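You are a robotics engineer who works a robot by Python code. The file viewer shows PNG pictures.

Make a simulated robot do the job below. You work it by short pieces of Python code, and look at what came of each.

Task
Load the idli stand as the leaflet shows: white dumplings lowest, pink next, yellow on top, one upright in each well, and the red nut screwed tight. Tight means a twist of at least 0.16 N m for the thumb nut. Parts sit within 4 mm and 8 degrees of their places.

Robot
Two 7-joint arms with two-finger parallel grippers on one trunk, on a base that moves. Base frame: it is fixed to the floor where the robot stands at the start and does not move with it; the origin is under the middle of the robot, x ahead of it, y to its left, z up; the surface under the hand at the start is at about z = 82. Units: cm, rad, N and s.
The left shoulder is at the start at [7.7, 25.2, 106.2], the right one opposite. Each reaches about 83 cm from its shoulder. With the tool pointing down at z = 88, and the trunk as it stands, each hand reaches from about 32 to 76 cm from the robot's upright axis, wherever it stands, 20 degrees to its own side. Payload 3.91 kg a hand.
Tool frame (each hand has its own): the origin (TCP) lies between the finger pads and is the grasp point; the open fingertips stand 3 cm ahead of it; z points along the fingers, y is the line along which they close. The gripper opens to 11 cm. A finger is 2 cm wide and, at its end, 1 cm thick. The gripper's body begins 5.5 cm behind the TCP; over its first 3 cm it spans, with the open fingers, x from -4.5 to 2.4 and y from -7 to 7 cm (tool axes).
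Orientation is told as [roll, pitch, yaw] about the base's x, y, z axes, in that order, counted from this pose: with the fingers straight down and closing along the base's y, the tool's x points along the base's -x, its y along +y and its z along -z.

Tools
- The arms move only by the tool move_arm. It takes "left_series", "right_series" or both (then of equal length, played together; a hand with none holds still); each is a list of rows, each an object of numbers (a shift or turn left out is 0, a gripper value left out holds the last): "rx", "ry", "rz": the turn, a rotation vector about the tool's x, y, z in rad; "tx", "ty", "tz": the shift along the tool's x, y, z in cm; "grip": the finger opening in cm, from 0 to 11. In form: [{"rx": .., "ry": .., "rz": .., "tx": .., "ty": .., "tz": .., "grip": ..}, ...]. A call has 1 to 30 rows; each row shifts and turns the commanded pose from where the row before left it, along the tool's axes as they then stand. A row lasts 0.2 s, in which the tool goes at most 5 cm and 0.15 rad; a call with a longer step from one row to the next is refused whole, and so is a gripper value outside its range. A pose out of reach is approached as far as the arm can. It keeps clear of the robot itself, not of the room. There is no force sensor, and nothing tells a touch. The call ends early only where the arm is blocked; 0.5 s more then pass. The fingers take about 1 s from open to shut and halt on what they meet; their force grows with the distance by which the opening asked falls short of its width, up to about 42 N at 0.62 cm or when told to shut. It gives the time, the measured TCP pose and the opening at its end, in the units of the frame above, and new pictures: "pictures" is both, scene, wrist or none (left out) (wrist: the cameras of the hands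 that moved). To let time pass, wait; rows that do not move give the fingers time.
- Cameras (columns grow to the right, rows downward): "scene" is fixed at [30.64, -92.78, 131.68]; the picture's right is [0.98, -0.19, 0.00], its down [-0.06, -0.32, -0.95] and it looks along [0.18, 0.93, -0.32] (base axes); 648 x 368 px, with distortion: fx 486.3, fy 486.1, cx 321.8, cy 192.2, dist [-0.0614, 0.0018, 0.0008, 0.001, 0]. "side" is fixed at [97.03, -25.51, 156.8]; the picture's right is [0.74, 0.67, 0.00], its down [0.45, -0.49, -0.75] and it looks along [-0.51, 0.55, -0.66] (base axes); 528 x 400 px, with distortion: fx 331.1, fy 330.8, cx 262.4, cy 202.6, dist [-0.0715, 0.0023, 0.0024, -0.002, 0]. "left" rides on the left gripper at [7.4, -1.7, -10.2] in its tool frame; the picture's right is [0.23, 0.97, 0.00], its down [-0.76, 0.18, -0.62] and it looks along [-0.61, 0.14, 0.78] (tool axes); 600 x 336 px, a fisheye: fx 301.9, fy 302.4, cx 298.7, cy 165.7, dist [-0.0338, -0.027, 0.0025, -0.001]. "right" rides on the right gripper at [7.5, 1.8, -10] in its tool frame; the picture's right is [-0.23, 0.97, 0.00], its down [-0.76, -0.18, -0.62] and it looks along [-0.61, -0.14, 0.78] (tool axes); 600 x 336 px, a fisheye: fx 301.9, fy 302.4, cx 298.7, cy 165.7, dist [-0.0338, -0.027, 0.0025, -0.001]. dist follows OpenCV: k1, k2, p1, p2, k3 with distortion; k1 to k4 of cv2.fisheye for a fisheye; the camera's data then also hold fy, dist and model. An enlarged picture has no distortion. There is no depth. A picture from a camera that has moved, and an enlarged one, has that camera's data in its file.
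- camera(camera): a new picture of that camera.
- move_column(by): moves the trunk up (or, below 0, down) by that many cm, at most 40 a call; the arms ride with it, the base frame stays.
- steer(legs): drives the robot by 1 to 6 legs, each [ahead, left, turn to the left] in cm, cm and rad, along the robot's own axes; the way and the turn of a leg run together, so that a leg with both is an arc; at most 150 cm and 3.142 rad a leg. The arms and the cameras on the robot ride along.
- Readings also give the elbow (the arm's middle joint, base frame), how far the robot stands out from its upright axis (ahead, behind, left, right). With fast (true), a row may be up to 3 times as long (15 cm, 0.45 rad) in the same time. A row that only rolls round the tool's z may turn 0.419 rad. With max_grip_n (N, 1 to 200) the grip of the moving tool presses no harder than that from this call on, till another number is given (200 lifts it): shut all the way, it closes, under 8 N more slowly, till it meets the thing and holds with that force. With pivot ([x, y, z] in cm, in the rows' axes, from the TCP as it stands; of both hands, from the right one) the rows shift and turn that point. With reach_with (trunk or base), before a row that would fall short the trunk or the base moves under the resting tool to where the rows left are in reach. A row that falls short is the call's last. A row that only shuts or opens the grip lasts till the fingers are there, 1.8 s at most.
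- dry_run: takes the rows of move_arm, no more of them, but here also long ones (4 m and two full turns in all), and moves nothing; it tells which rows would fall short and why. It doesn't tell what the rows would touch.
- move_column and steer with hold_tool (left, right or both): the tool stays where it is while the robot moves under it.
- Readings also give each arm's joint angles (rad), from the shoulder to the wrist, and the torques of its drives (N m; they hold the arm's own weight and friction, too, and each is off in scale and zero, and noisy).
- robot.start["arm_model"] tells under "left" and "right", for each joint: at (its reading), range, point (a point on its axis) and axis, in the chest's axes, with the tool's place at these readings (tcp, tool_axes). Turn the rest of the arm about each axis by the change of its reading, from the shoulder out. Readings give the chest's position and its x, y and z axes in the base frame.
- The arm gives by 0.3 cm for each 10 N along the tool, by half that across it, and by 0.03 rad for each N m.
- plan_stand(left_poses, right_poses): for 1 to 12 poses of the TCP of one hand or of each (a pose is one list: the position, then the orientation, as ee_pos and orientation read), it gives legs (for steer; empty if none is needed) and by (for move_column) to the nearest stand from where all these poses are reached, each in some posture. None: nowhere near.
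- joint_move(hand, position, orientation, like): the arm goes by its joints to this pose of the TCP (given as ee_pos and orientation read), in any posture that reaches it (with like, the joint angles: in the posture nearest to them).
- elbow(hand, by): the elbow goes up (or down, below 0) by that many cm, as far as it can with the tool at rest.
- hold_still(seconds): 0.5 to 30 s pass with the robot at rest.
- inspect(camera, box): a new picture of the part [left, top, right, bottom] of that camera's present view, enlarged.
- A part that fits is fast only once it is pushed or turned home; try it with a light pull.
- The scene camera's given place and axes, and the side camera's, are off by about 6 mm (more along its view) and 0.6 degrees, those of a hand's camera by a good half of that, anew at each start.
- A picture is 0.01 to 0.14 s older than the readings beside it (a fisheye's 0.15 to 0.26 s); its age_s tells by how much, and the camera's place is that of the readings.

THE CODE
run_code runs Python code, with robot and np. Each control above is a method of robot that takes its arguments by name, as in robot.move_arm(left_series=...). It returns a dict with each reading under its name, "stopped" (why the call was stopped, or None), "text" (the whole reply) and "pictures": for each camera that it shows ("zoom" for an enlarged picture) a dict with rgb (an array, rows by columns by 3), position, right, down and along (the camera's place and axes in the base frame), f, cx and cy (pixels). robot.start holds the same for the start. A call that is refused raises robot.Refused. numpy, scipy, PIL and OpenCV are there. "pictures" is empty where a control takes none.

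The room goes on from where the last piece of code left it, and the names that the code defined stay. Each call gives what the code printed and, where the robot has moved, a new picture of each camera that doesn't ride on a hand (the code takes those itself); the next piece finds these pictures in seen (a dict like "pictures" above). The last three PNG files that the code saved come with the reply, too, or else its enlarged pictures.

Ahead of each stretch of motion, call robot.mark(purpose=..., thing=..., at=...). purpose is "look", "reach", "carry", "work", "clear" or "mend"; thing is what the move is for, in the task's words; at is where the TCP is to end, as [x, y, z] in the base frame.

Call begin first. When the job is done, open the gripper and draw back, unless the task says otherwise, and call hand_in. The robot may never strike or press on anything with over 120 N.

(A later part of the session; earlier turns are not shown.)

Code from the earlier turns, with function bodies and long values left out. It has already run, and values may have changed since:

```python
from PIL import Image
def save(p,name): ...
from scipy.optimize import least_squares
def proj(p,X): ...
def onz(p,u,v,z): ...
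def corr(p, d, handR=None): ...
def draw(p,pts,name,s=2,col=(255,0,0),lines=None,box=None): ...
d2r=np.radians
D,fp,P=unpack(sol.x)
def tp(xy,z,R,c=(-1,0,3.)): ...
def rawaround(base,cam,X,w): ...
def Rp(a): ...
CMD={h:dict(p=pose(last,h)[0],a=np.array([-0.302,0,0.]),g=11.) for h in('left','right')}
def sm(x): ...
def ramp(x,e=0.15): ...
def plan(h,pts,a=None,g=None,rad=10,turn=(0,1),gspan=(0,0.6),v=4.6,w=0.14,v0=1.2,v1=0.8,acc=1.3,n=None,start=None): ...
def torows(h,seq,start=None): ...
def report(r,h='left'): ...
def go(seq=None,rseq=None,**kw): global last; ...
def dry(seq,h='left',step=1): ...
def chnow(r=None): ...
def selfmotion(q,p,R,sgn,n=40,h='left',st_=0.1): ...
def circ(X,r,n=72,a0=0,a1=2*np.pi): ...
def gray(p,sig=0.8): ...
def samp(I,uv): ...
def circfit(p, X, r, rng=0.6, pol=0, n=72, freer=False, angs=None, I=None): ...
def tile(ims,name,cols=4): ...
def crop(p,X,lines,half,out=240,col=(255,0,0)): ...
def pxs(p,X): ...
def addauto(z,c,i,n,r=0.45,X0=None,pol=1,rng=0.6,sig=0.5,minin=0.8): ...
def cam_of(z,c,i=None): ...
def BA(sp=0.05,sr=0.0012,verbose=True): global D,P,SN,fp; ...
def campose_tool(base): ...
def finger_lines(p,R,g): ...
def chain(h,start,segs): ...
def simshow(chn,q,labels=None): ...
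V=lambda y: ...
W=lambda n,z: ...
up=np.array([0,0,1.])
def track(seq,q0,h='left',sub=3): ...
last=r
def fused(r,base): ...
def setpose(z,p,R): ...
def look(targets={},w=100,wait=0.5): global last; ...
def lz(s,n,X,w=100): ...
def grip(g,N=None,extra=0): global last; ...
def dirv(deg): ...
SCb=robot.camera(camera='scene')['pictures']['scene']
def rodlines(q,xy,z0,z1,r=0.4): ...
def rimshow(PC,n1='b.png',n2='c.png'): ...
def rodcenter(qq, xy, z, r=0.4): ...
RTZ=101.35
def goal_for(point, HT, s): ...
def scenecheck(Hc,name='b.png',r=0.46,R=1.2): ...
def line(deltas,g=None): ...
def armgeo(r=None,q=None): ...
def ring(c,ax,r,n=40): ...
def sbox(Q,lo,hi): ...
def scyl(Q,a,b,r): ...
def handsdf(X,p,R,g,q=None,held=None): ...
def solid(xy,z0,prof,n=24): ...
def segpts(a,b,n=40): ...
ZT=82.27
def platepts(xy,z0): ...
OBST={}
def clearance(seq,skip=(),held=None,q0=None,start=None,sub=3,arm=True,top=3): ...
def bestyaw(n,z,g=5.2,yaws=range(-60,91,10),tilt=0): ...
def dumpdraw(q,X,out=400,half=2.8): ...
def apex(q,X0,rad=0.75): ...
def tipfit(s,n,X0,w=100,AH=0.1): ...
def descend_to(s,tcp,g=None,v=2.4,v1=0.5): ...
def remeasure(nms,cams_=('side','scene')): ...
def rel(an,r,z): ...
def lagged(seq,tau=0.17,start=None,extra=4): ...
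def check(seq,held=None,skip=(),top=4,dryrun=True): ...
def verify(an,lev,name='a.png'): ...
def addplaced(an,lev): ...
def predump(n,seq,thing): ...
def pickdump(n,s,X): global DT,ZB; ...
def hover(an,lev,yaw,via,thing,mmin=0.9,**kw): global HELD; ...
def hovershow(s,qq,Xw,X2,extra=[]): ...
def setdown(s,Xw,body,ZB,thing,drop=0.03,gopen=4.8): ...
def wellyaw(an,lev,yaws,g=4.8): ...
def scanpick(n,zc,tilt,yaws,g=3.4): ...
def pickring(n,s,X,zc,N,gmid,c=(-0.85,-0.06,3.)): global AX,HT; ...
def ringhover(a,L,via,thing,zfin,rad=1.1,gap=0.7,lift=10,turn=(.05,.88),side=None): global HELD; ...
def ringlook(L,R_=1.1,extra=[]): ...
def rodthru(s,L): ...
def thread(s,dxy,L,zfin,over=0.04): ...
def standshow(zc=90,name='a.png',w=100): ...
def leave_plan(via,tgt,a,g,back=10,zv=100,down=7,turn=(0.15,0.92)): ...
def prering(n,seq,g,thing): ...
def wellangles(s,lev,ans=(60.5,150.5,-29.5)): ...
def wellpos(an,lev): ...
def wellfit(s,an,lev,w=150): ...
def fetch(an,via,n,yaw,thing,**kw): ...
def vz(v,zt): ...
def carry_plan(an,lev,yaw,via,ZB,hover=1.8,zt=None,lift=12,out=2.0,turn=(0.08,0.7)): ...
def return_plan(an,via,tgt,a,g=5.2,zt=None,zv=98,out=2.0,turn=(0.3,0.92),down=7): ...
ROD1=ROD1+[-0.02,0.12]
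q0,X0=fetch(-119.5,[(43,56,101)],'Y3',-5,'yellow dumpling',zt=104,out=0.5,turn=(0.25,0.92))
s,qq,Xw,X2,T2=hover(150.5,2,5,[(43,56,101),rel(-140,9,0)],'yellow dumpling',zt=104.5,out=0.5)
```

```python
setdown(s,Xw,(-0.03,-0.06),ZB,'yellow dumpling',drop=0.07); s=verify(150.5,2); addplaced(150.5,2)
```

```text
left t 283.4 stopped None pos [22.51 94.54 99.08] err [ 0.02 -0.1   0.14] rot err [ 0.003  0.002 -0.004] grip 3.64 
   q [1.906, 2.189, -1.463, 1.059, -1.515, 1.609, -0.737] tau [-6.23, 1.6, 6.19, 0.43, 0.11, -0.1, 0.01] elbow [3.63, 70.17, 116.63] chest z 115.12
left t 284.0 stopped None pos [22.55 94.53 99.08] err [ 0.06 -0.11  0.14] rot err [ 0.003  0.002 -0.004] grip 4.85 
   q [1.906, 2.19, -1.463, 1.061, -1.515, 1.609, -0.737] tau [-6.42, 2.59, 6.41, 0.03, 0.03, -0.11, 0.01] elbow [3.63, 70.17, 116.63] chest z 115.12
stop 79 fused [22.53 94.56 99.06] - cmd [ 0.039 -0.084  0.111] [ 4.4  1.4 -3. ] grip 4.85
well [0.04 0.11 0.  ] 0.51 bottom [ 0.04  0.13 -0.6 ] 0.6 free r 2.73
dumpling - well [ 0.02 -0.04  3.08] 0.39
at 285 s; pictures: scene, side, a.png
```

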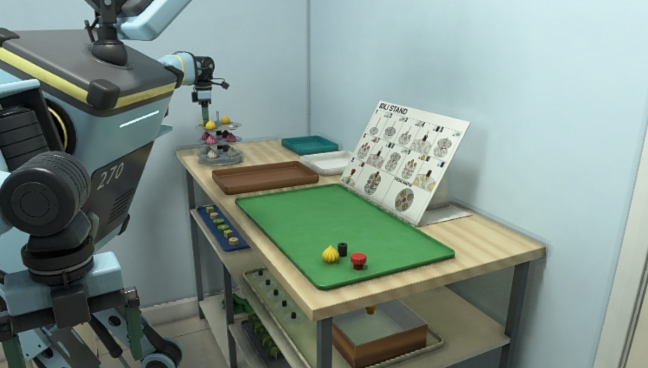

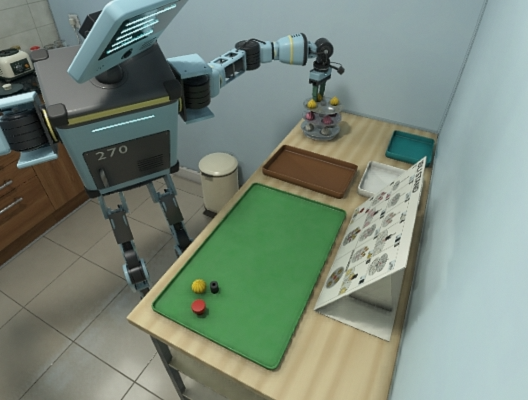

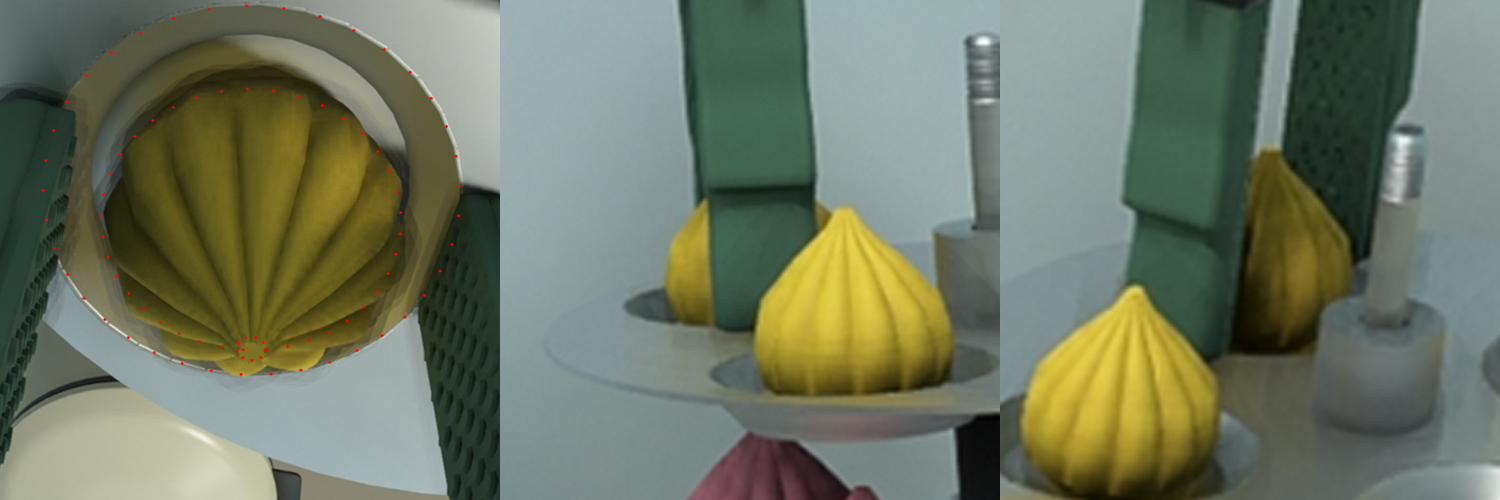

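```python
q0,X0=fetch(150.5,[rel(-140,9,0),(43,56,101)],'Y4',12,'yellow dumpling',zt=105,out=0.5)
s,qq,Xw,X2,T2=hover(-29.5,2,12,[(45,56,101)],'yellow dumpling',zt=104,out=0.5,mmin=0.6,lift=14)
hovershow(s,qq,Xw,X2,[dumpdraw(q0,X0,400)])
```

```text
0 28 q [ 1.81  0.19 -1.39  1.31 -1.82  1.65  1.6 ] el [ 43.  31. 107.] lowest [ 43.  31. 107.] margin 0.15 J2 err 0.00
   clear: tip-d2_150 0.48 @0, finger-d2_150 1.50 @0, tip-Y4 2.57 @27
   clear: tip-L3 0.40 @0, tip-d2_150 0.48 @0, finger-d2_150 1.33 @0
   every row is in reach
grasp clearance 1.66
left t 290.5 stopped None pos [51.24  1.36 90.29] err [-0.24 -0.05  0.22] rot err [0.002 0.    0.   ] grip 5.13 
   q [1.834, 0.194, -1.435, 1.316, -1.78, 1.62, 1.616] tau [20.46, -0.48, 6.94, 2.31, -0.05, -0.11, 0.05] elbow [43.2, 31.36, 108.69] chest z 115.21
stop 80 fused [51.23  1.31 90.22] - cmd [-0.253 -0.101  0.151] [ 2.5 -1.  -0.7] grip 5.13
Y4 [-0.13 -0.17  0.  ] 0.4
left t 292.0 stopped None pos [51.25  1.15 86.06] err [-0.37 -0.07  0.14] rot err [ 0.002  0.    -0.002] grip 5.13 
   q [1.775, 0.182, -1.468, 1.274, -1.826, 1.553, 1.595] tau [20.26, -1.43, 6.63, 2.09, -0.06, -0.12, 0.04] elbow [42.81, 31.02, 106.4] chest z 115.21
left t 293.1 stopped None pos [51.24  1.15 86.05] err [-0.38 -0.07  0.13] rot err [ 0.002  0.    -0.002] grip 3.77 
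   q [1.775, 0.18, -1.468, 1.274, -1.826, 1.553, 1.595] tau [20.66, -1.01, 6.89, 2.08, 0.02, -0.07, -0.01] elbow [42.81, 31.02, 106.4] chest z 115.21
stop 81 fused [51.33  1.12 86.02] - cmd [-0.29  -0.101  0.1  ] [ 1.6 -1.  -1.1] grip 3.77
tip in tool [ 0.09 -0.05  0.12] moved [0.05 0.   0.  ] score 0.42 TCP above base 3.75
0 27 q [ 1.86  2.08 -1.37  1.21 -1.51  1.65 -0.34] el [  7.  71. 117.] lowest [ 43.  31. 107.] margin 0.20 J6 err 0.00
   clear: held-K2 0.87 @1, held-L3 1.23 @26, tip-K2 1.37 @1, finger-K2 1.53 @0
   clear: held-K2 0.86 @2, held-L3 1.24 @30, tip-K2 1.37 @1, finger-K2 1.45 @0
   every row is in reach
left t 299.0 stopped None pos [ 31.88  89.02 100.78] err [-0.05 -0.15  0.06] rot err [ 0.002  0.    -0.002] grip 3.77 
   q [1.888, 2.084, -1.36, 1.222, -1.532, 1.672, -0.34] tau [-2.82, 2.9, 6.78, 0.49, 0.0, -0.09, 0.05] elbow [7.44, 70.52, 116.81] chest z 114.71
stop 82 fused [ 31.87  89.11 100.71] - cmd [-0.059 -0.066 -0.013] [ 2.4 -1.  -1.2] grip 3.77
well [-0.06 -0.02  0.  ] 0.47 bottom [-0.06 -0.02 -0.6 ] 0.51 free r 2.749
tip in tool [ 0.07 -0.05  0.12] 0.39
at 299 s; pictures: scene, side, a.png
```

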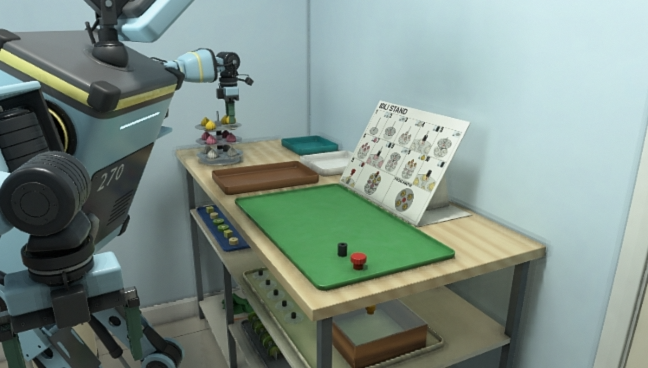

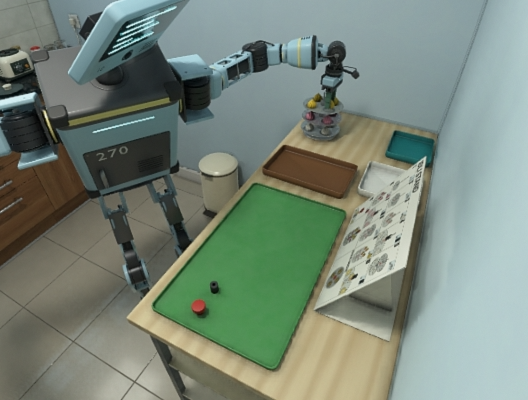

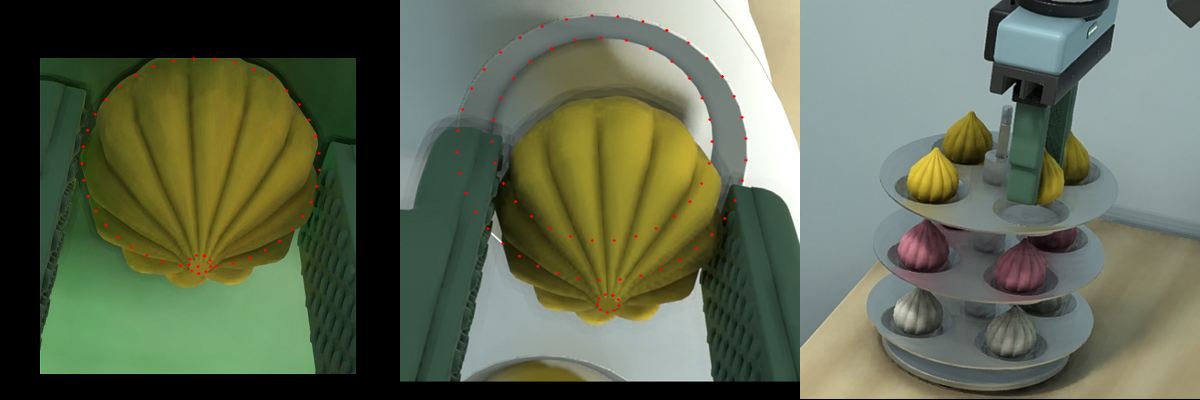

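```python
setdown(s,Xw,(0.07,-0.055),ZB,'yellow dumpling',drop=0.07); s=verify(-29.5,2); addplaced(-29.5,2)
scanpick('K2',ZT+0.9,35,range(-75,1,15))
```

```text
left t 300.5 stopped None pos [31.8  89.11 99.06] err [ 0.09 -0.13  0.06] rot err [ 0.002  0.    -0.002] grip 3.77 
   q [1.902, 2.091, -1.419, 1.232, -1.52, 1.623, -0.34] tau [-3.26, 2.76, 6.89, 0.09, -0.07, 0.03, 0.0] elbow [6.69, 70.51, 116.37] chest z 114.71
left t 301.1 stopped None pos [31.79 89.11 99.07] err [ 0.08 -0.13  0.07] rot err [ 0.002  0.    -0.002] grip 4.76 
   q [1.902, 2.091, -1.419, 1.232, -1.52, 1.625, -0.34] tau [-3.24, 2.6, 6.98, 0.34, 0.01, -0.1, -0.02] elbow [6.69, 70.51, 116.37] chest z 114.71
stop 83 fused [31.74 89.11 99.02] - cmd [ 0.033 -0.133  0.016] [ 1.9 -2.  -1. ] grip 4.76
well [-0.03 -0.07  0.  ] 0.44 bottom [-0.03 -0.05 -0.6 ] 0.64 free r 2.752
dumpling - well [ 0.03 -0.04  3.08] 0.35
(-75, 3.8, [1.7, 0.6, -1.4, 1.6, -1.9, 0.9, 0.0], np.float64(0.0))
(-60, 3.4, [1.7, 0.6, -1.4, 1.7, -2.2, 1.0, 0.5], np.float64(0.0))
(-45, 2.7, [1.7, 0.5, -1.5, 1.8, -2.3, 1.1, 0.9], np.float64(0.0))
(-30, 2.3, [1.8, 0.5, -1.6, 1.8, -2.4, 1.2, 1.3], np.float64(0.0))
(-15, 2.1, [1.9, 0.4, -1.7, 1.7, -2.4, 1.3, 1.6], np.float64(0.0))
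(0, 2.3, [1.9, 0.3, -1.8, 1.6, -2.3, 1.4, 1.8], np.float64(0.0))
at 302 s; pictures: scene, side, a.png
```

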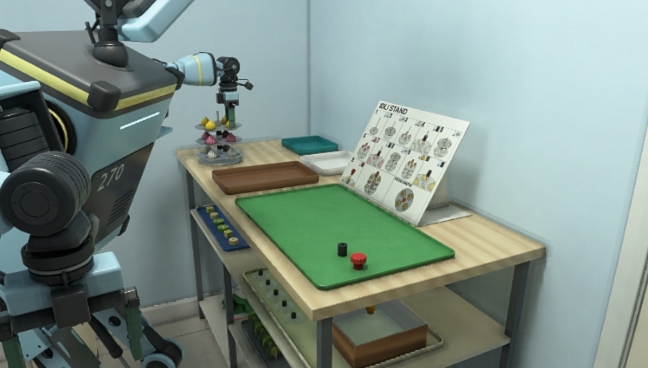

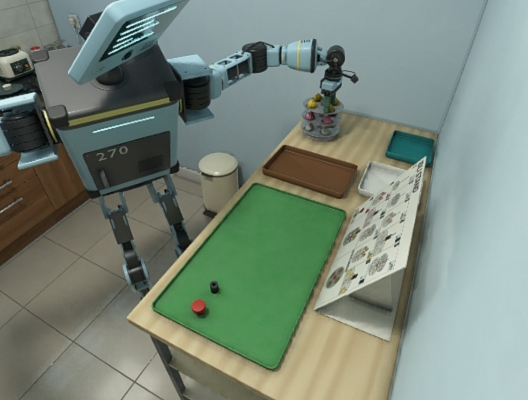

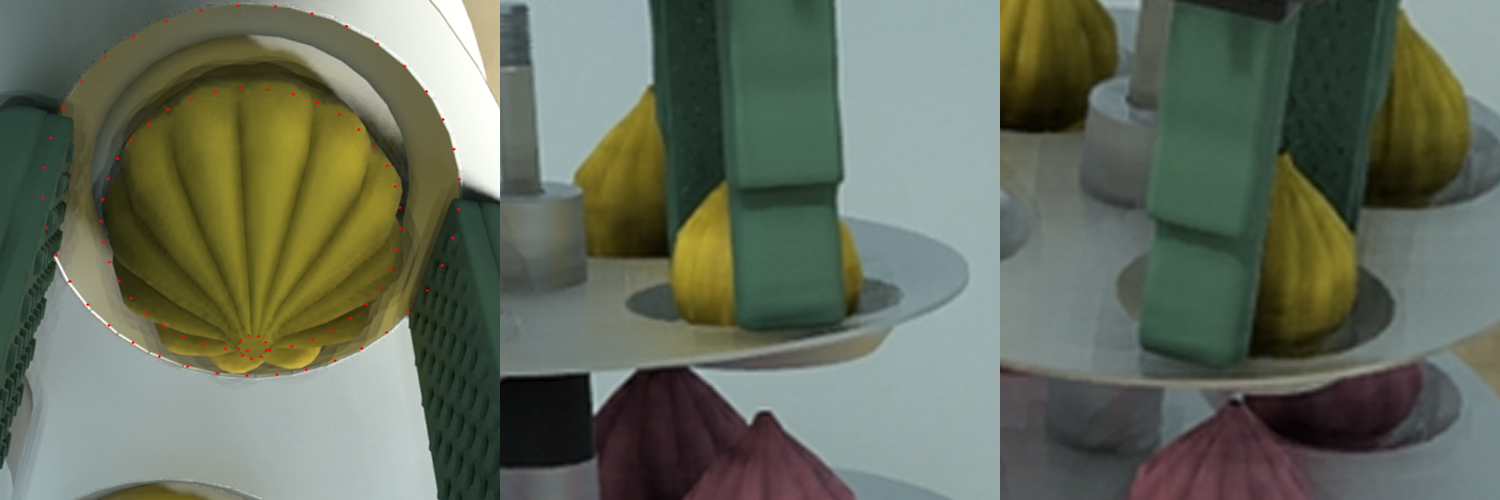

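```python
aK=np.array([d2r(-20),d2r(35),-np.pi]); gK=tp(P['K2'],ZT+0.9,Rp(aK),(-0.85,0,3))
seq=return_plan(-29.5,[(47,56,101)],gK+4.5*up+[.25,0,0],aK,g=4.0,zt=104,out=0.5,turn=(0.25,0.92),down=6); m=check(seq)
if m>0.25: s,X=prering('K2',seq,gK,'third spacer'); standshow(94,name='b.png',w=120)
```

```text
0 25 q [ 1.77  0.42 -1.48  1.79 -2.4   1.45  1.33] el [ 44.  39. 106.] lowest [ 44.  39. 106.] margin 0.23 J4 err 0.00
   clear: tip-d2_-29 0.42 @0, finger-d2_-29 1.51 @0, finger-rod 2.74 @1, mount-rod 2.81 @0
   clear: tip-d2_-29 0.40 @0, finger-d2_-29 1.34 @0, mount-rod 2.70 @0, tip-K2 2.84 @28
   every row is in reach
left t 307.0 stopped None pos [53.99  3.96 90.68] err [-0.04 -0.05  0.07] rot err [-0.001  0.001 -0.   ] grip 3.96 
   q [1.775, 0.412, -1.499, 1.785, -2.4, 1.442, 1.353] tau [18.46, -0.59, 7.54, 2.41, -0.59, -0.23, 0.0] elbow [43.39, 38.28, 106.35] chest z 115.04
stop 84 fused [53.87  3.87 90.69] - cmd [-0.168 -0.141  0.07 ] [0.  0.4 0.3] grip 3.96
K2 [0.09 0.05 0.  ] 0.466 1.0
at 308 s; pictures: scene, side, a.png, b.png
```

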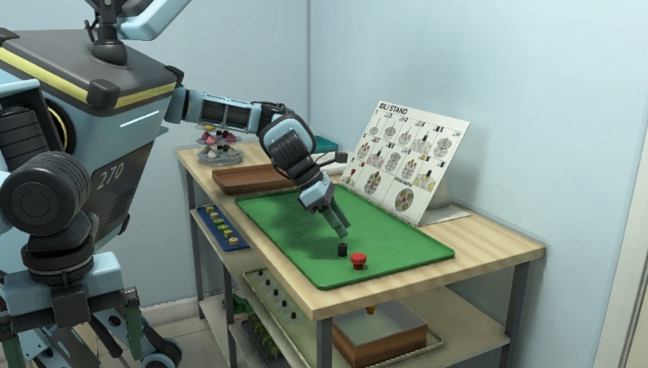

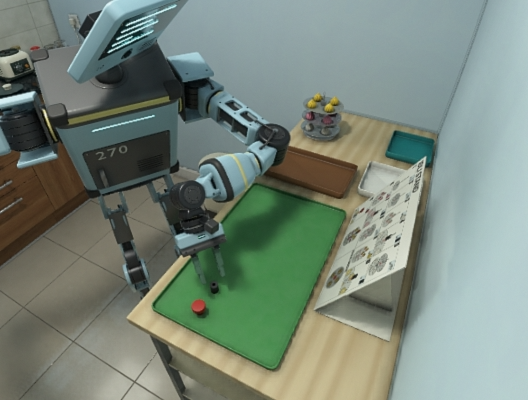

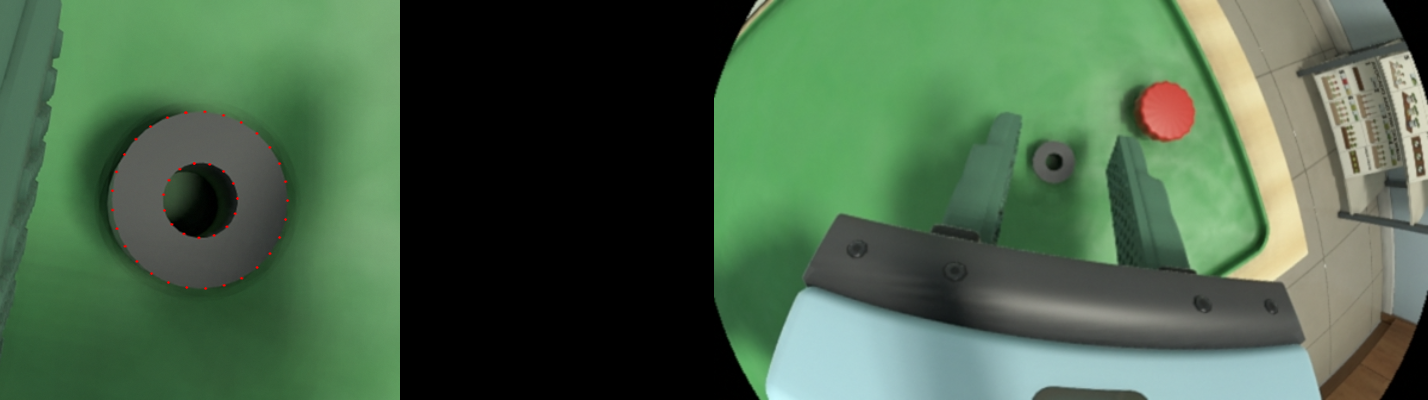

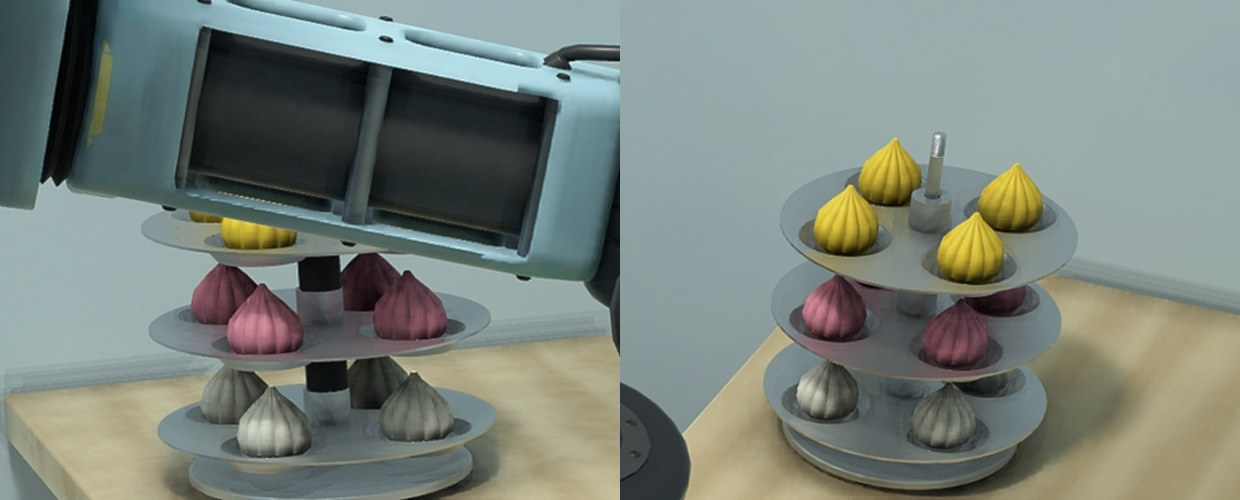

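```python
NUTPIC2=lz(s,'N',P['N'],100)
im=pickring('K2',s,X,ZT+0.9,15,3.2); Image.fromarray(im).save('b.png')
RODT=np.array([27.15,91.95]); aKR=np.array([d2r(75),d2r(35),-np.pi])
s=ringhover(aKR,2.6,[(52,58)],'third spacer',97.57,lift=12)
Xr,dxy,im=rodthru(s,2.6); Image.fromarray(im).save('c.png')
```

```text
left t 308.9 stopped None pos [53.86  3.97 86.07] err [-0.16 -0.13 -0.06] rot err [-0.    -0.001  0.001] grip 3.15 
   q [1.702, 0.408, -1.538, 1.745, -2.484, 1.379, 1.368] tau [18.46, -0.54, 7.4, 2.8, -0.48, -0.12, -0.03] elbow [42.65, 38.86, 104.08] chest z 115.04
left t 310.3 stopped None pos [53.85  3.96 86.07] err [-0.17 -0.14 -0.06] rot err [-0.    -0.001  0.001] grip 2.11 
   q [1.702, 0.408, -1.538, 1.745, -2.484, 1.379, 1.368] tau [18.52, -0.45, 7.54, 2.46, -0.51, -0.18, 0.0] elbow [42.65, 38.86, 104.08] chest z 115.04
stop 85 fused [53.86  4.   86.13] - cmd [-0.166 -0.091  0.001] [-0.  -0.9  2.1] grip 2.11
hole in tool [ 0.067 -0.058  1.697] moved [0.01 0.05 0.  ] 0.465 0.9305555555555556
0 29 q [ 2.04  2.4  -1.35  1.76 -2.03  1.43  0.95] el [ -3.  68. 115.] lowest [ 43.  39. 105.] margin 0.16 J2 err 0.00
   clear: held-rod 0.70 @28, tip-rod 1.72 @28, tip-N 2.63 @0, finger-N 3.34 @0
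   clear: held-rod 0.70 @32, tip-rod 1.72 @32, tip-N 2.64 @1, finger-N 3.28 @0
   every row is in reach
left t 316.4 stopped None pos [ 26.95  90.98 105.96] err [ 0.11 -0.01 -0.04] rot err [-0.001 -0.001 -0.001] grip 2.11 
   q [2.046, 2.402, -1.354, 1.758, -2.035, 1.436, 0.942] tau [-7.23, -1.0, 8.23, 0.23, -0.52, -0.33, -0.02] elbow [-3.06, 67.53, 114.56] chest z 115.28
stop 86 fused [ 26.91  90.96 106.03] - cmd [ 0.07  -0.028  0.033] [-2.1 -0.9  0.3] grip 2.11
hole [ 27.12  91.97 104.68] off [-0.03  0.02] gap 0.73 axis [-0.001  0.003  1.   ] slip [ 0.002 -0.006  0.   ] 0.467 0.875
rod [ 27.188  91.888 101.35 ] rod - hole bottom [ 0.065 -0.074] score 8.4
at 317 s; pictures: scene, side, b.png, a.png, c.png
```

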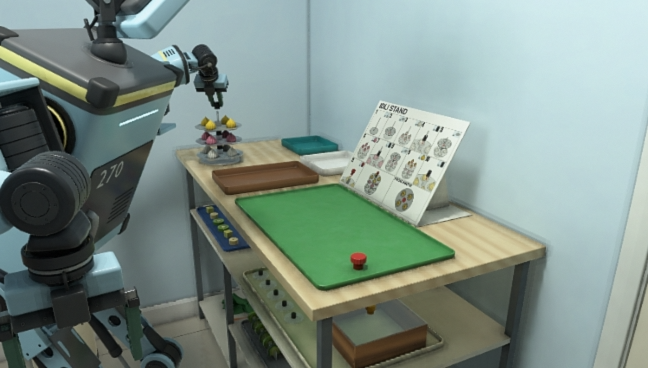

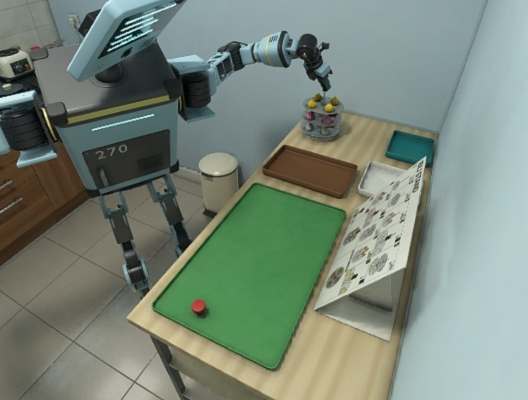

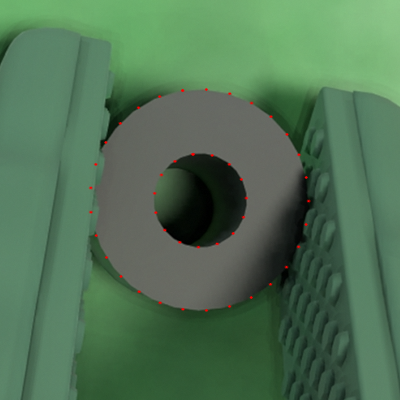

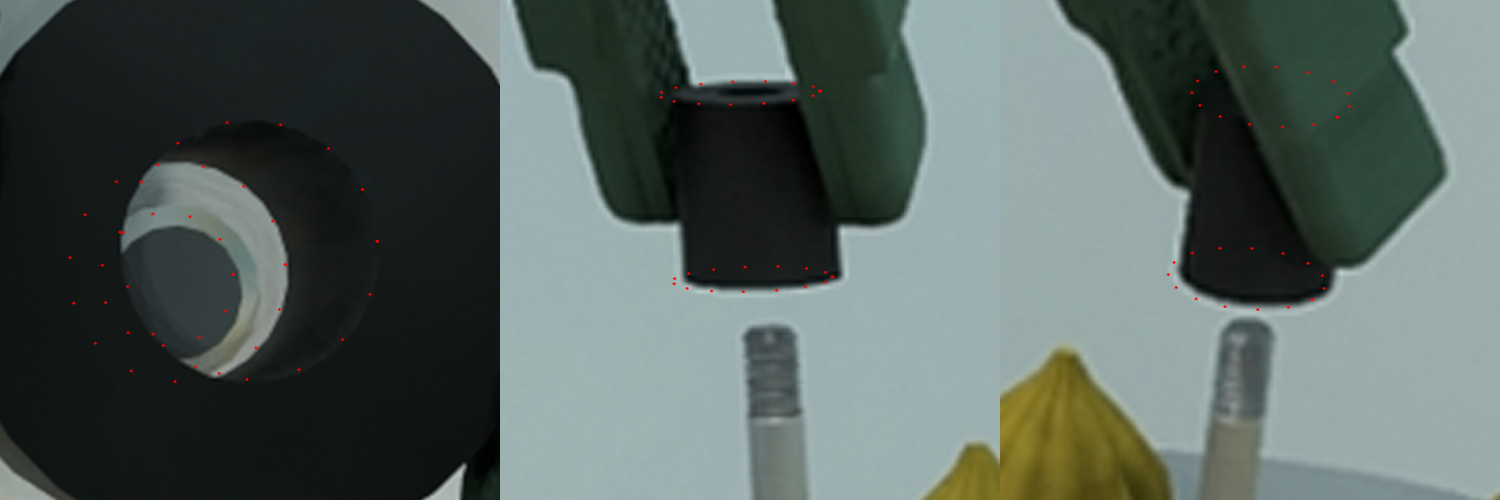

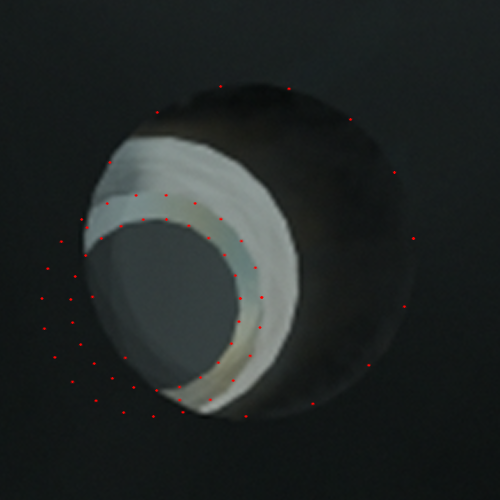

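```python
s=thread(s,dxy*[.9,.9],2.6,97.57,over=0.02)
standshow(97)
```

```text
left t 318.6 stopped None pos [ 26.99  90.79 104.48] err [ 0.09 -0.14  0.01] rot err [-0.001 -0.001  0.   ] grip 2.11 
   q [2.073, 2.407, -1.401, 1.77, -2.063, 1.421, 0.96] tau [-6.25, -1.25, 7.75, 0.67, -0.5, -0.42, 0.03] elbow [-3.22, 67.72, 113.98] chest z 115.29
stop 87 fused [ 26.99  90.87 104.46] - cmd [ 0.088 -0.058 -0.009] [-1.6 -1.   0.6] grip 2.11
in by 0.84 held up by -0.04 slip [ 0.001 -0.005  0.   ] 0.468
   clear: tip-rod -0.47 @1, finger-rod -0.34 @3, mount-rod 3.94 @3, body-d2_-119 5.86 @3
left t 319.6 stopped None pos [ 26.79  90.92 101.6 ] err [-0.11 -0.01  0.05] rot err [-0.001  0.001  0.001] grip 2.11 
   q [2.093, 2.421, -1.487, 1.782, -2.096, 1.358, 0.99] tau [-6.41, -0.89, 8.12, 0.93, -0.46, -0.41, -0.02] elbow [-3.85, 67.42, 113.2] chest z 115.29
stop 88 fused [ 26.89  90.91 101.61] - cmd [-0.011 -0.016  0.058] [-1.8 -0.4  0.3] grip 2.11
hole [ 27.1   91.92 100.26] held up by 0.02
at 320 s; pictures: scene, side, b.png, a.png
```

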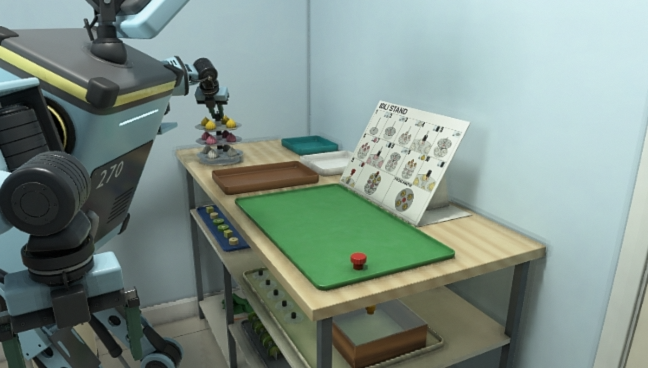

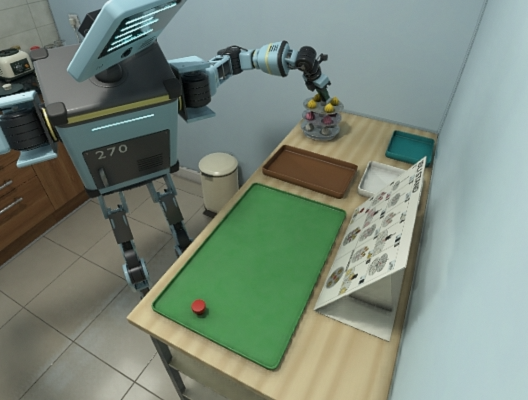

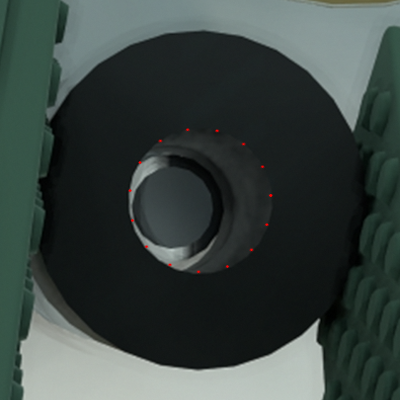

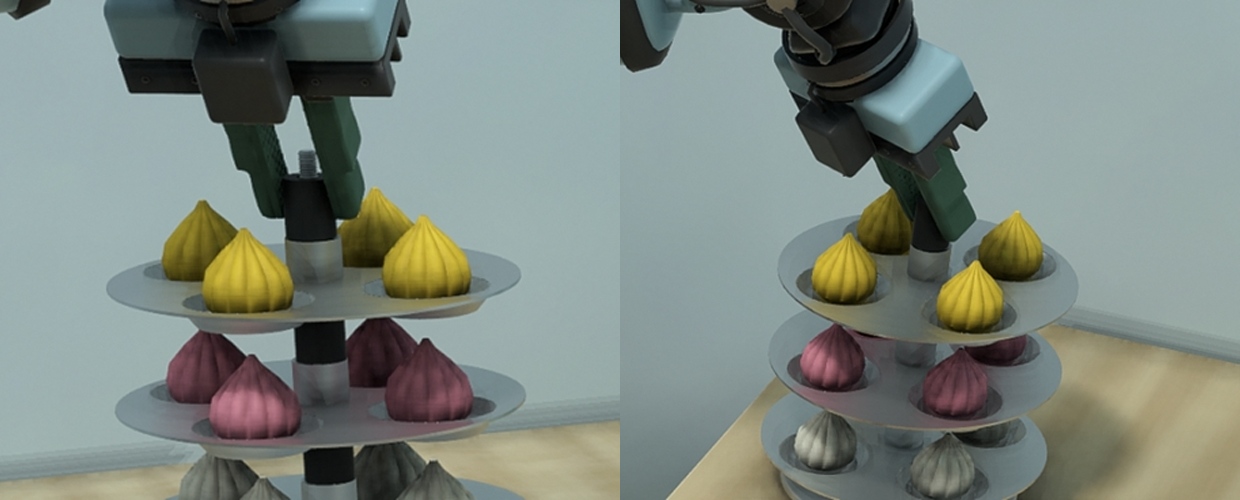

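```python
robot.mark(purpose='clear',thing='third spacer',at=[float(x) for x in CMD['left']['p']]); grip(3.6)
OBST['S3']=solid(ROD1,97.57,[(z,1.1) for z in(0,.7,1.3,2,2.6)])
s=look(); qh=lz(s,'H',[*RODT,RTZ],100); X,rr,e,inl=circfit(qh,[*RODT,RTZ],0.295,rng=.25,freer=True); print('rod top',X,rr,inl); RT_last=X
ZN=ZT+1.25+3
print(bestyaw('N',ZN,g=5.0,yaws=range(-40,31,10)))
seq=leave_plan([(48,56)],W('N',ZN+3.5)+[.3,0,0],V(-16),5.0,back=6,zv=99,down=6); m=check(seq)
if m>0.3:
    robot.mark(purpose='reach',thing='red nut',at=[float(x) for x in W('N',ZN)]); go(seq); s=look()
    qn=lz(s,'N',P['N'],110)
    z=rawaround(SCb,'scene',P['N']+[0,0,1],100); a=corr(z,D['scene'])
    tile([crop(qn,P['N'],[circ(P['N']-[0,0,.1],1.73,40)],2.6*pxs(qn,P['N']),600),crop(a,P['N']+[0,0,1],[],5*pxs(a,P['N']),600)],'a.png',2)
    a,b=standshow(98,'b.png')
```

```text
left t 320.2 stopped None pos [ 26.79  90.92 101.6 ] err [-0.11 -0.01  0.05] rot err [-0.001 -0.001  0.   ] grip 3.61 
   q [2.093, 2.421, -1.487, 1.782, -2.096, 1.358, 0.99] tau [-6.93, -1.25, 7.99, 0.53, -0.4, -0.36, 0.0] elbow [-3.85, 67.42, 113.2] chest z 115.29
stop 89 fused [ 26.89  90.91 101.61] - cmd [-0.011 -0.016  0.061] [-1.9 -0.5  0.3] grip 3.61
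rod top [ 27.145  91.906 101.35 ] 0.29777577571086594 0.9305555555555556
[(-40, 1.4), (-30, 1.1), (-20, 0.8), (-10, 0.7), (0, 0.6), (10, 0.6), (20, 0.7), (30, 0.6)]
0 28 q [ 1.9  -0.04 -1.5   0.79 -1.72  1.54  0.85] el [ 41.  24. 110.] lowest [ 41.  24. 110.] margin 0.12 J2 err 0.00
   clear: tip-S3 0.51 @0, finger-S3 1.18 @0, tip-rod 1.36 @1, finger-rod 1.37 @0
   clear: tip-S3 0.48 @1, tip-rod 0.95 @2, finger-S3 1.03 @0, finger-rod 1.29 @0
   every row is in reach
left t 326.7 stopped None pos [56.64 -3.06 89.86] err [-0.28 -0.06 -0.16] rot err [ 0.004  0.005 -0.004] grip 4.99 
   q [1.909, -0.037, -1.485, 0.81, -1.721, 1.555, 0.862] tau [22.66, -0.59, 5.15, 1.61, -0.04, -0.13, 0.07] elbow [41.39, 23.52, 109.87] chest z 114.77
stop 90 fused [56.7  -3.08 89.97] - cmd [-0.224 -0.074 -0.046] [ 3.   2.4 -4.3] grip 4.99
at 327 s; pictures: scene, side, a.png, b.png
```

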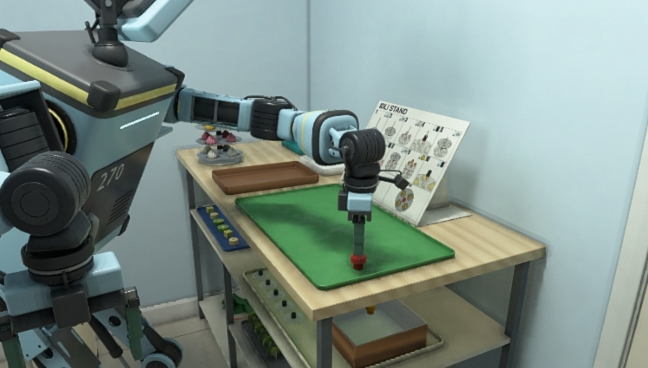

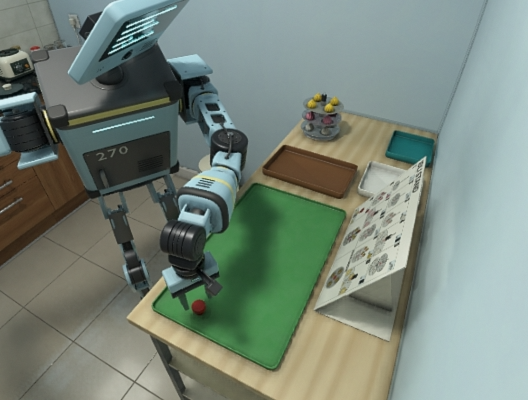

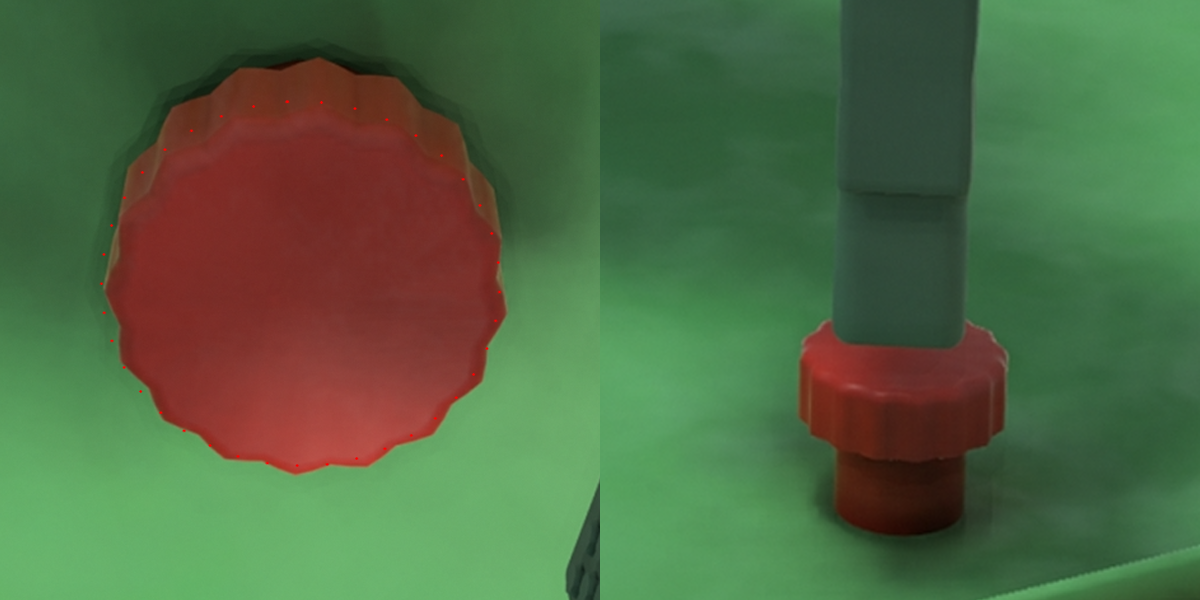

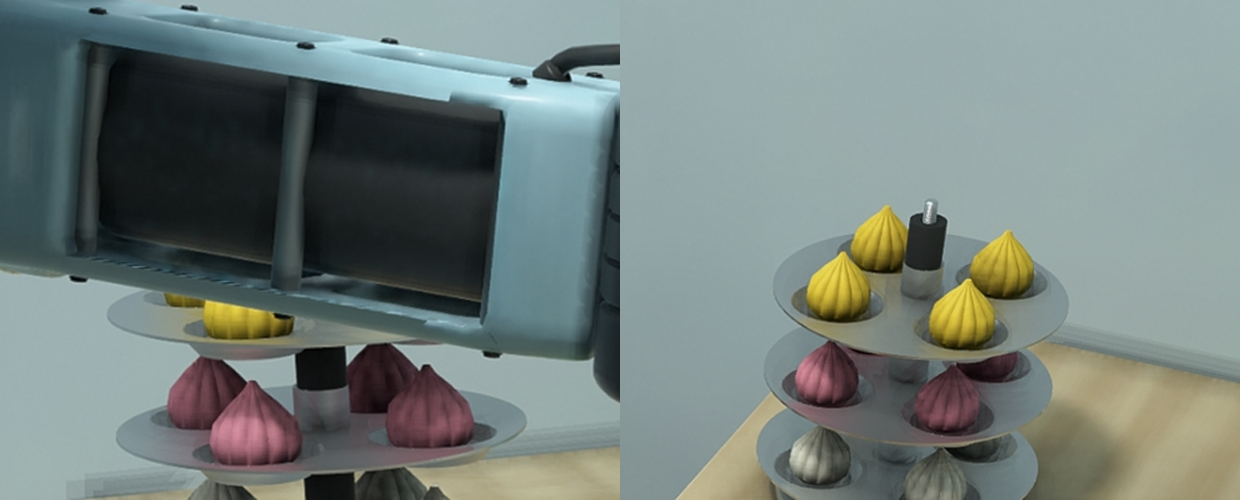

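```python
def uncrop(p,X,half,out,u,v):
    c=proj(p,X)[0]; k=out/(2*half); return c+(np.array([u,v])-out/2)/k
h=2.6*pxs(qn,P['N']); print(P['N'])
tips=[(105,288),(507,314),(297,473),(369,466),(224,457),(162,418),(436,433),(482,380),(121,359)]
for zt in(84.9,84.75):
    T=np.array([onz(qn,*uncrop(qn,P['N'],h,600,*t),zt) for t in tips]); so=least_squares(lambda x:np.hypot(T[:,0]-x[0],T[:,1]-x[1])-x[2],[*P['N'][:2],1.7]); Xn=np.array([*so.x[:2],zt])
    print(zt,so.x,np.abs(so.fun).max().round(3),'in tool',s['R'].T@(Xn-s['p']))
z=rawaround(SCb,'scene',P['N']+[0,0,3],100); a=corr(z,D['scene'])
draw(a,None,'a.png',s=3,lines=finger_lines(s['p'],s['R'],5.0)+[circ([*so.x[:2],84.8],1.75),circ([*so.x[:2],ZT],1.06)],box=(600,0,1350,1100))
```

```text
[56.624 -3.054 84.92 ]
84.9 [56.592 -3.113  1.747] 0.01 in tool [-0.078  0.075  5.074]
84.75 [56.516 -3.108  1.764] 0.01 in tool [-0.152  0.092  5.224]
at 327 s; pictures: a.png
```

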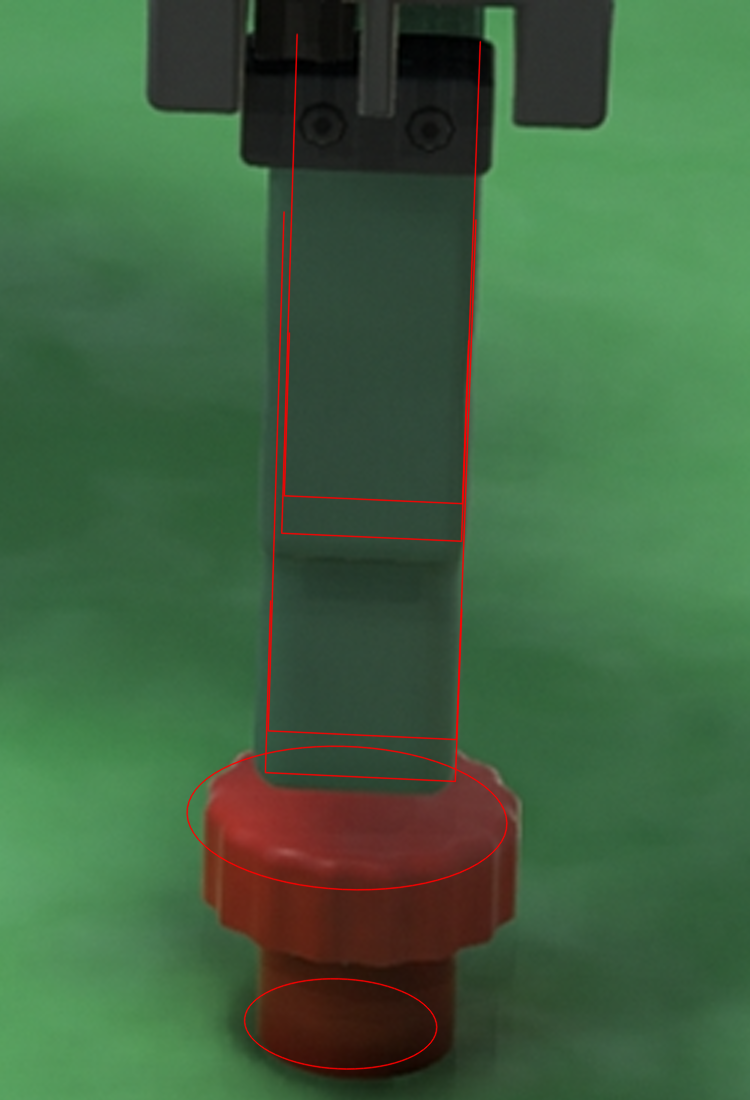

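```python
tcp=s['p']+s['R']@np.array([0.09,0.13,0]); tcp[2]=ZN+0.05
descend_to(s,tcp,g=4.4); grip(0,15)
s=look(wait=0); OBST.pop('N',None)
z=rawaround(SCb,'scene',P['N']+[0,0,1.5],100); a=corr(z,D['scene'])
draw(a,None,'a.png',s=3,lines=finger_lines(s['p'],s['R'],3.4)+[circ([*s['p'][:2],84.9],1.75),circ([*s['p'][:2],ZT],1.06)],box=(600,100,1350,900))
qn=lz(s,'N',P['N'],110); NG=s; Image.fromarray(crop(qn,P['N'],[],2.6*pxs(qn,P['N']),600)).save('b.png')
```

```text
left t 328.2 stopped None pos [56.75 -3.24 86.63] err [-0.22 -0.09  0.01] rot err [ 0.003  0.001 -0.003] grip 4.37 
   q [1.862, -0.063, -1.506, 0.75, -1.742, 1.501, 0.834] tau [21.98, -1.25, 4.6, 1.93, -0.05, -0.11, 0.04] elbow [40.5, 23.11, 108.34] chest z 114.77
left t 329.5 stopped None pos [56.73 -3.25 86.63] err [-0.24 -0.1   0.01] rot err [ 0.003  0.001 -0.003] grip 3.3 
   q [1.862, -0.063, -1.506, 0.75, -1.742, 1.501, 0.834] tau [22.06, -1.11, 4.64, 1.55, 0.03, -0.04, -0.01] elbow [40.5, 23.11, 108.34] chest z 114.77
stop 91 fused [56.8  -3.27 86.6 ] - cmd [-0.172 -0.114 -0.017] [ 3.6  3.  -3.4] grip 3.3
at 330 s; pictures: scene, side, a.png, b.png
```

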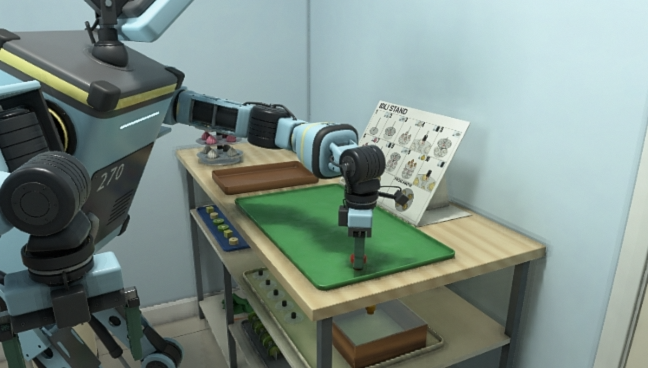

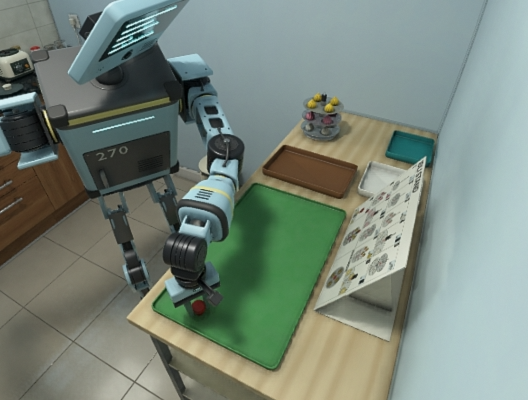

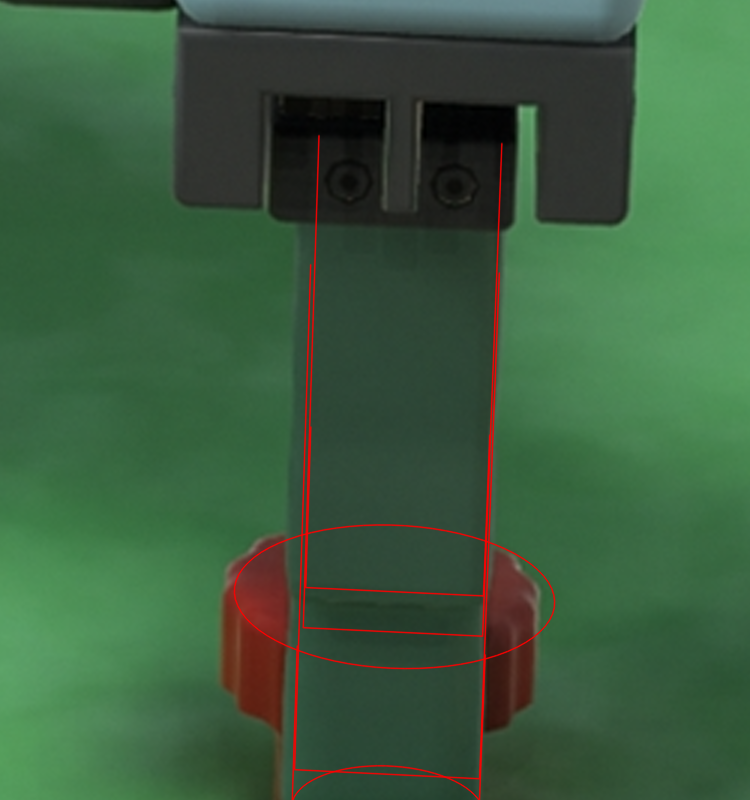

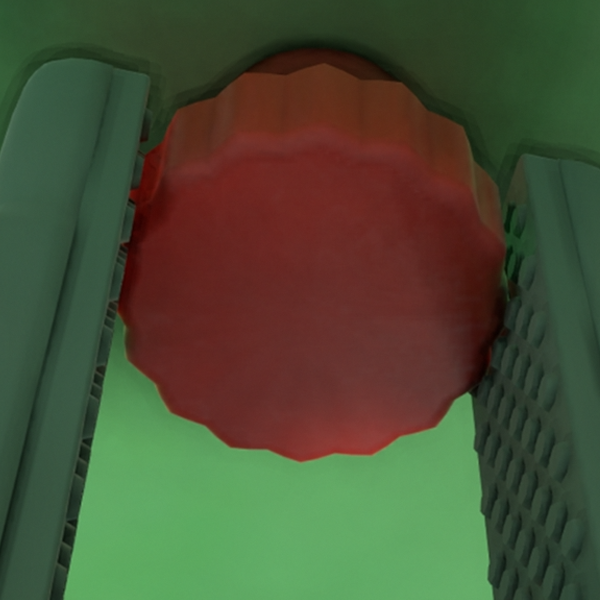

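```python
NT=np.array([-0.05,0,4.3]); RODV=np.array([27.21,91.93]); YW=200
aN=V(YW); topN=np.array([*RODV,RTZ+0.6])-Rp(aN)@NT-[0.03,-0.05,0.04]; p0=CMD['left']['p']
HELD=((0,0,1.5),(0,0,4.3),1.75,1.65)
seq=plan('left',[p0+[-1,0,11],np.array([48,58,103]),topN+[0,0,1.5],topN],a=aN,rad=[(9,12),14,(5,1.5)],turn=(0.03,0.9),v=4.4,v0=0.6,v1=0.4,acc=0.9)
m=check(seq,HELD,skip=['tray'])
# test the stroke from there
c=seq[-1]; stroke=[dict(p=c['p']-[0,0,1.2],a=c['a']-[d2r(k),0,0],g=0) for k in(0,105,210,315,335)]
print([x[0].round(2) for x in track([dict(p=c['p']-[0,0,1.2],a=c['a']-[d2r(k),0,0]) for k in range(0,321,8)],track(seq,last['left_joint angles'])[-1][0])[::8]])
print(robot.dry_run(left_series=torows('left',seq[1::2]+[seq[-1]]+stroke))['text'], len(seq))
save(s['base'],'a.png')
```

```text
0 38 q [ 1.08  2.26 -1.37  1.09 -0.79  1.36  2.6 ] el [ 10.  67. 130.] lowest [ 41.  23. 109.] margin 0.00 J7 err 0.00
   clear: held-rod 0.56 @37, tip-rod 2.19 @37, held-d2_-29 3.94 @33, finger-rod 4.22 @37
   clear: held-rod 0.56 @41, tip-rod 2.19 @41, held-d2_-29 3.94 @34, finger-rod 4.23 @41
   every row is in reach
[array([ 1.09,  2.25, -1.4 ,  1.1 , -0.79,  1.33,  2.61]), array([ 1.27,  2.23, -1.35,  1.1 , -0.98,  1.42,  1.56]), array([ 1.4 ,  2.21, -1.31,  1.1 , -1.13,  1.5 ,  0.49]), array([ 1.51,  2.19, -1.29,  1.1 , -1.24,  1.57, -0.6 ]), array([ 1.59,  2.17, -1.27,  1.1 , -1.32,  1.62, -1.7 ]), array([ 1.66,  2.16, -1.26,  1.1 , -1.38,  1.66, -2.81])]
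every row is in reach 38
at 330 s; pictures: scene, side, a.png
```

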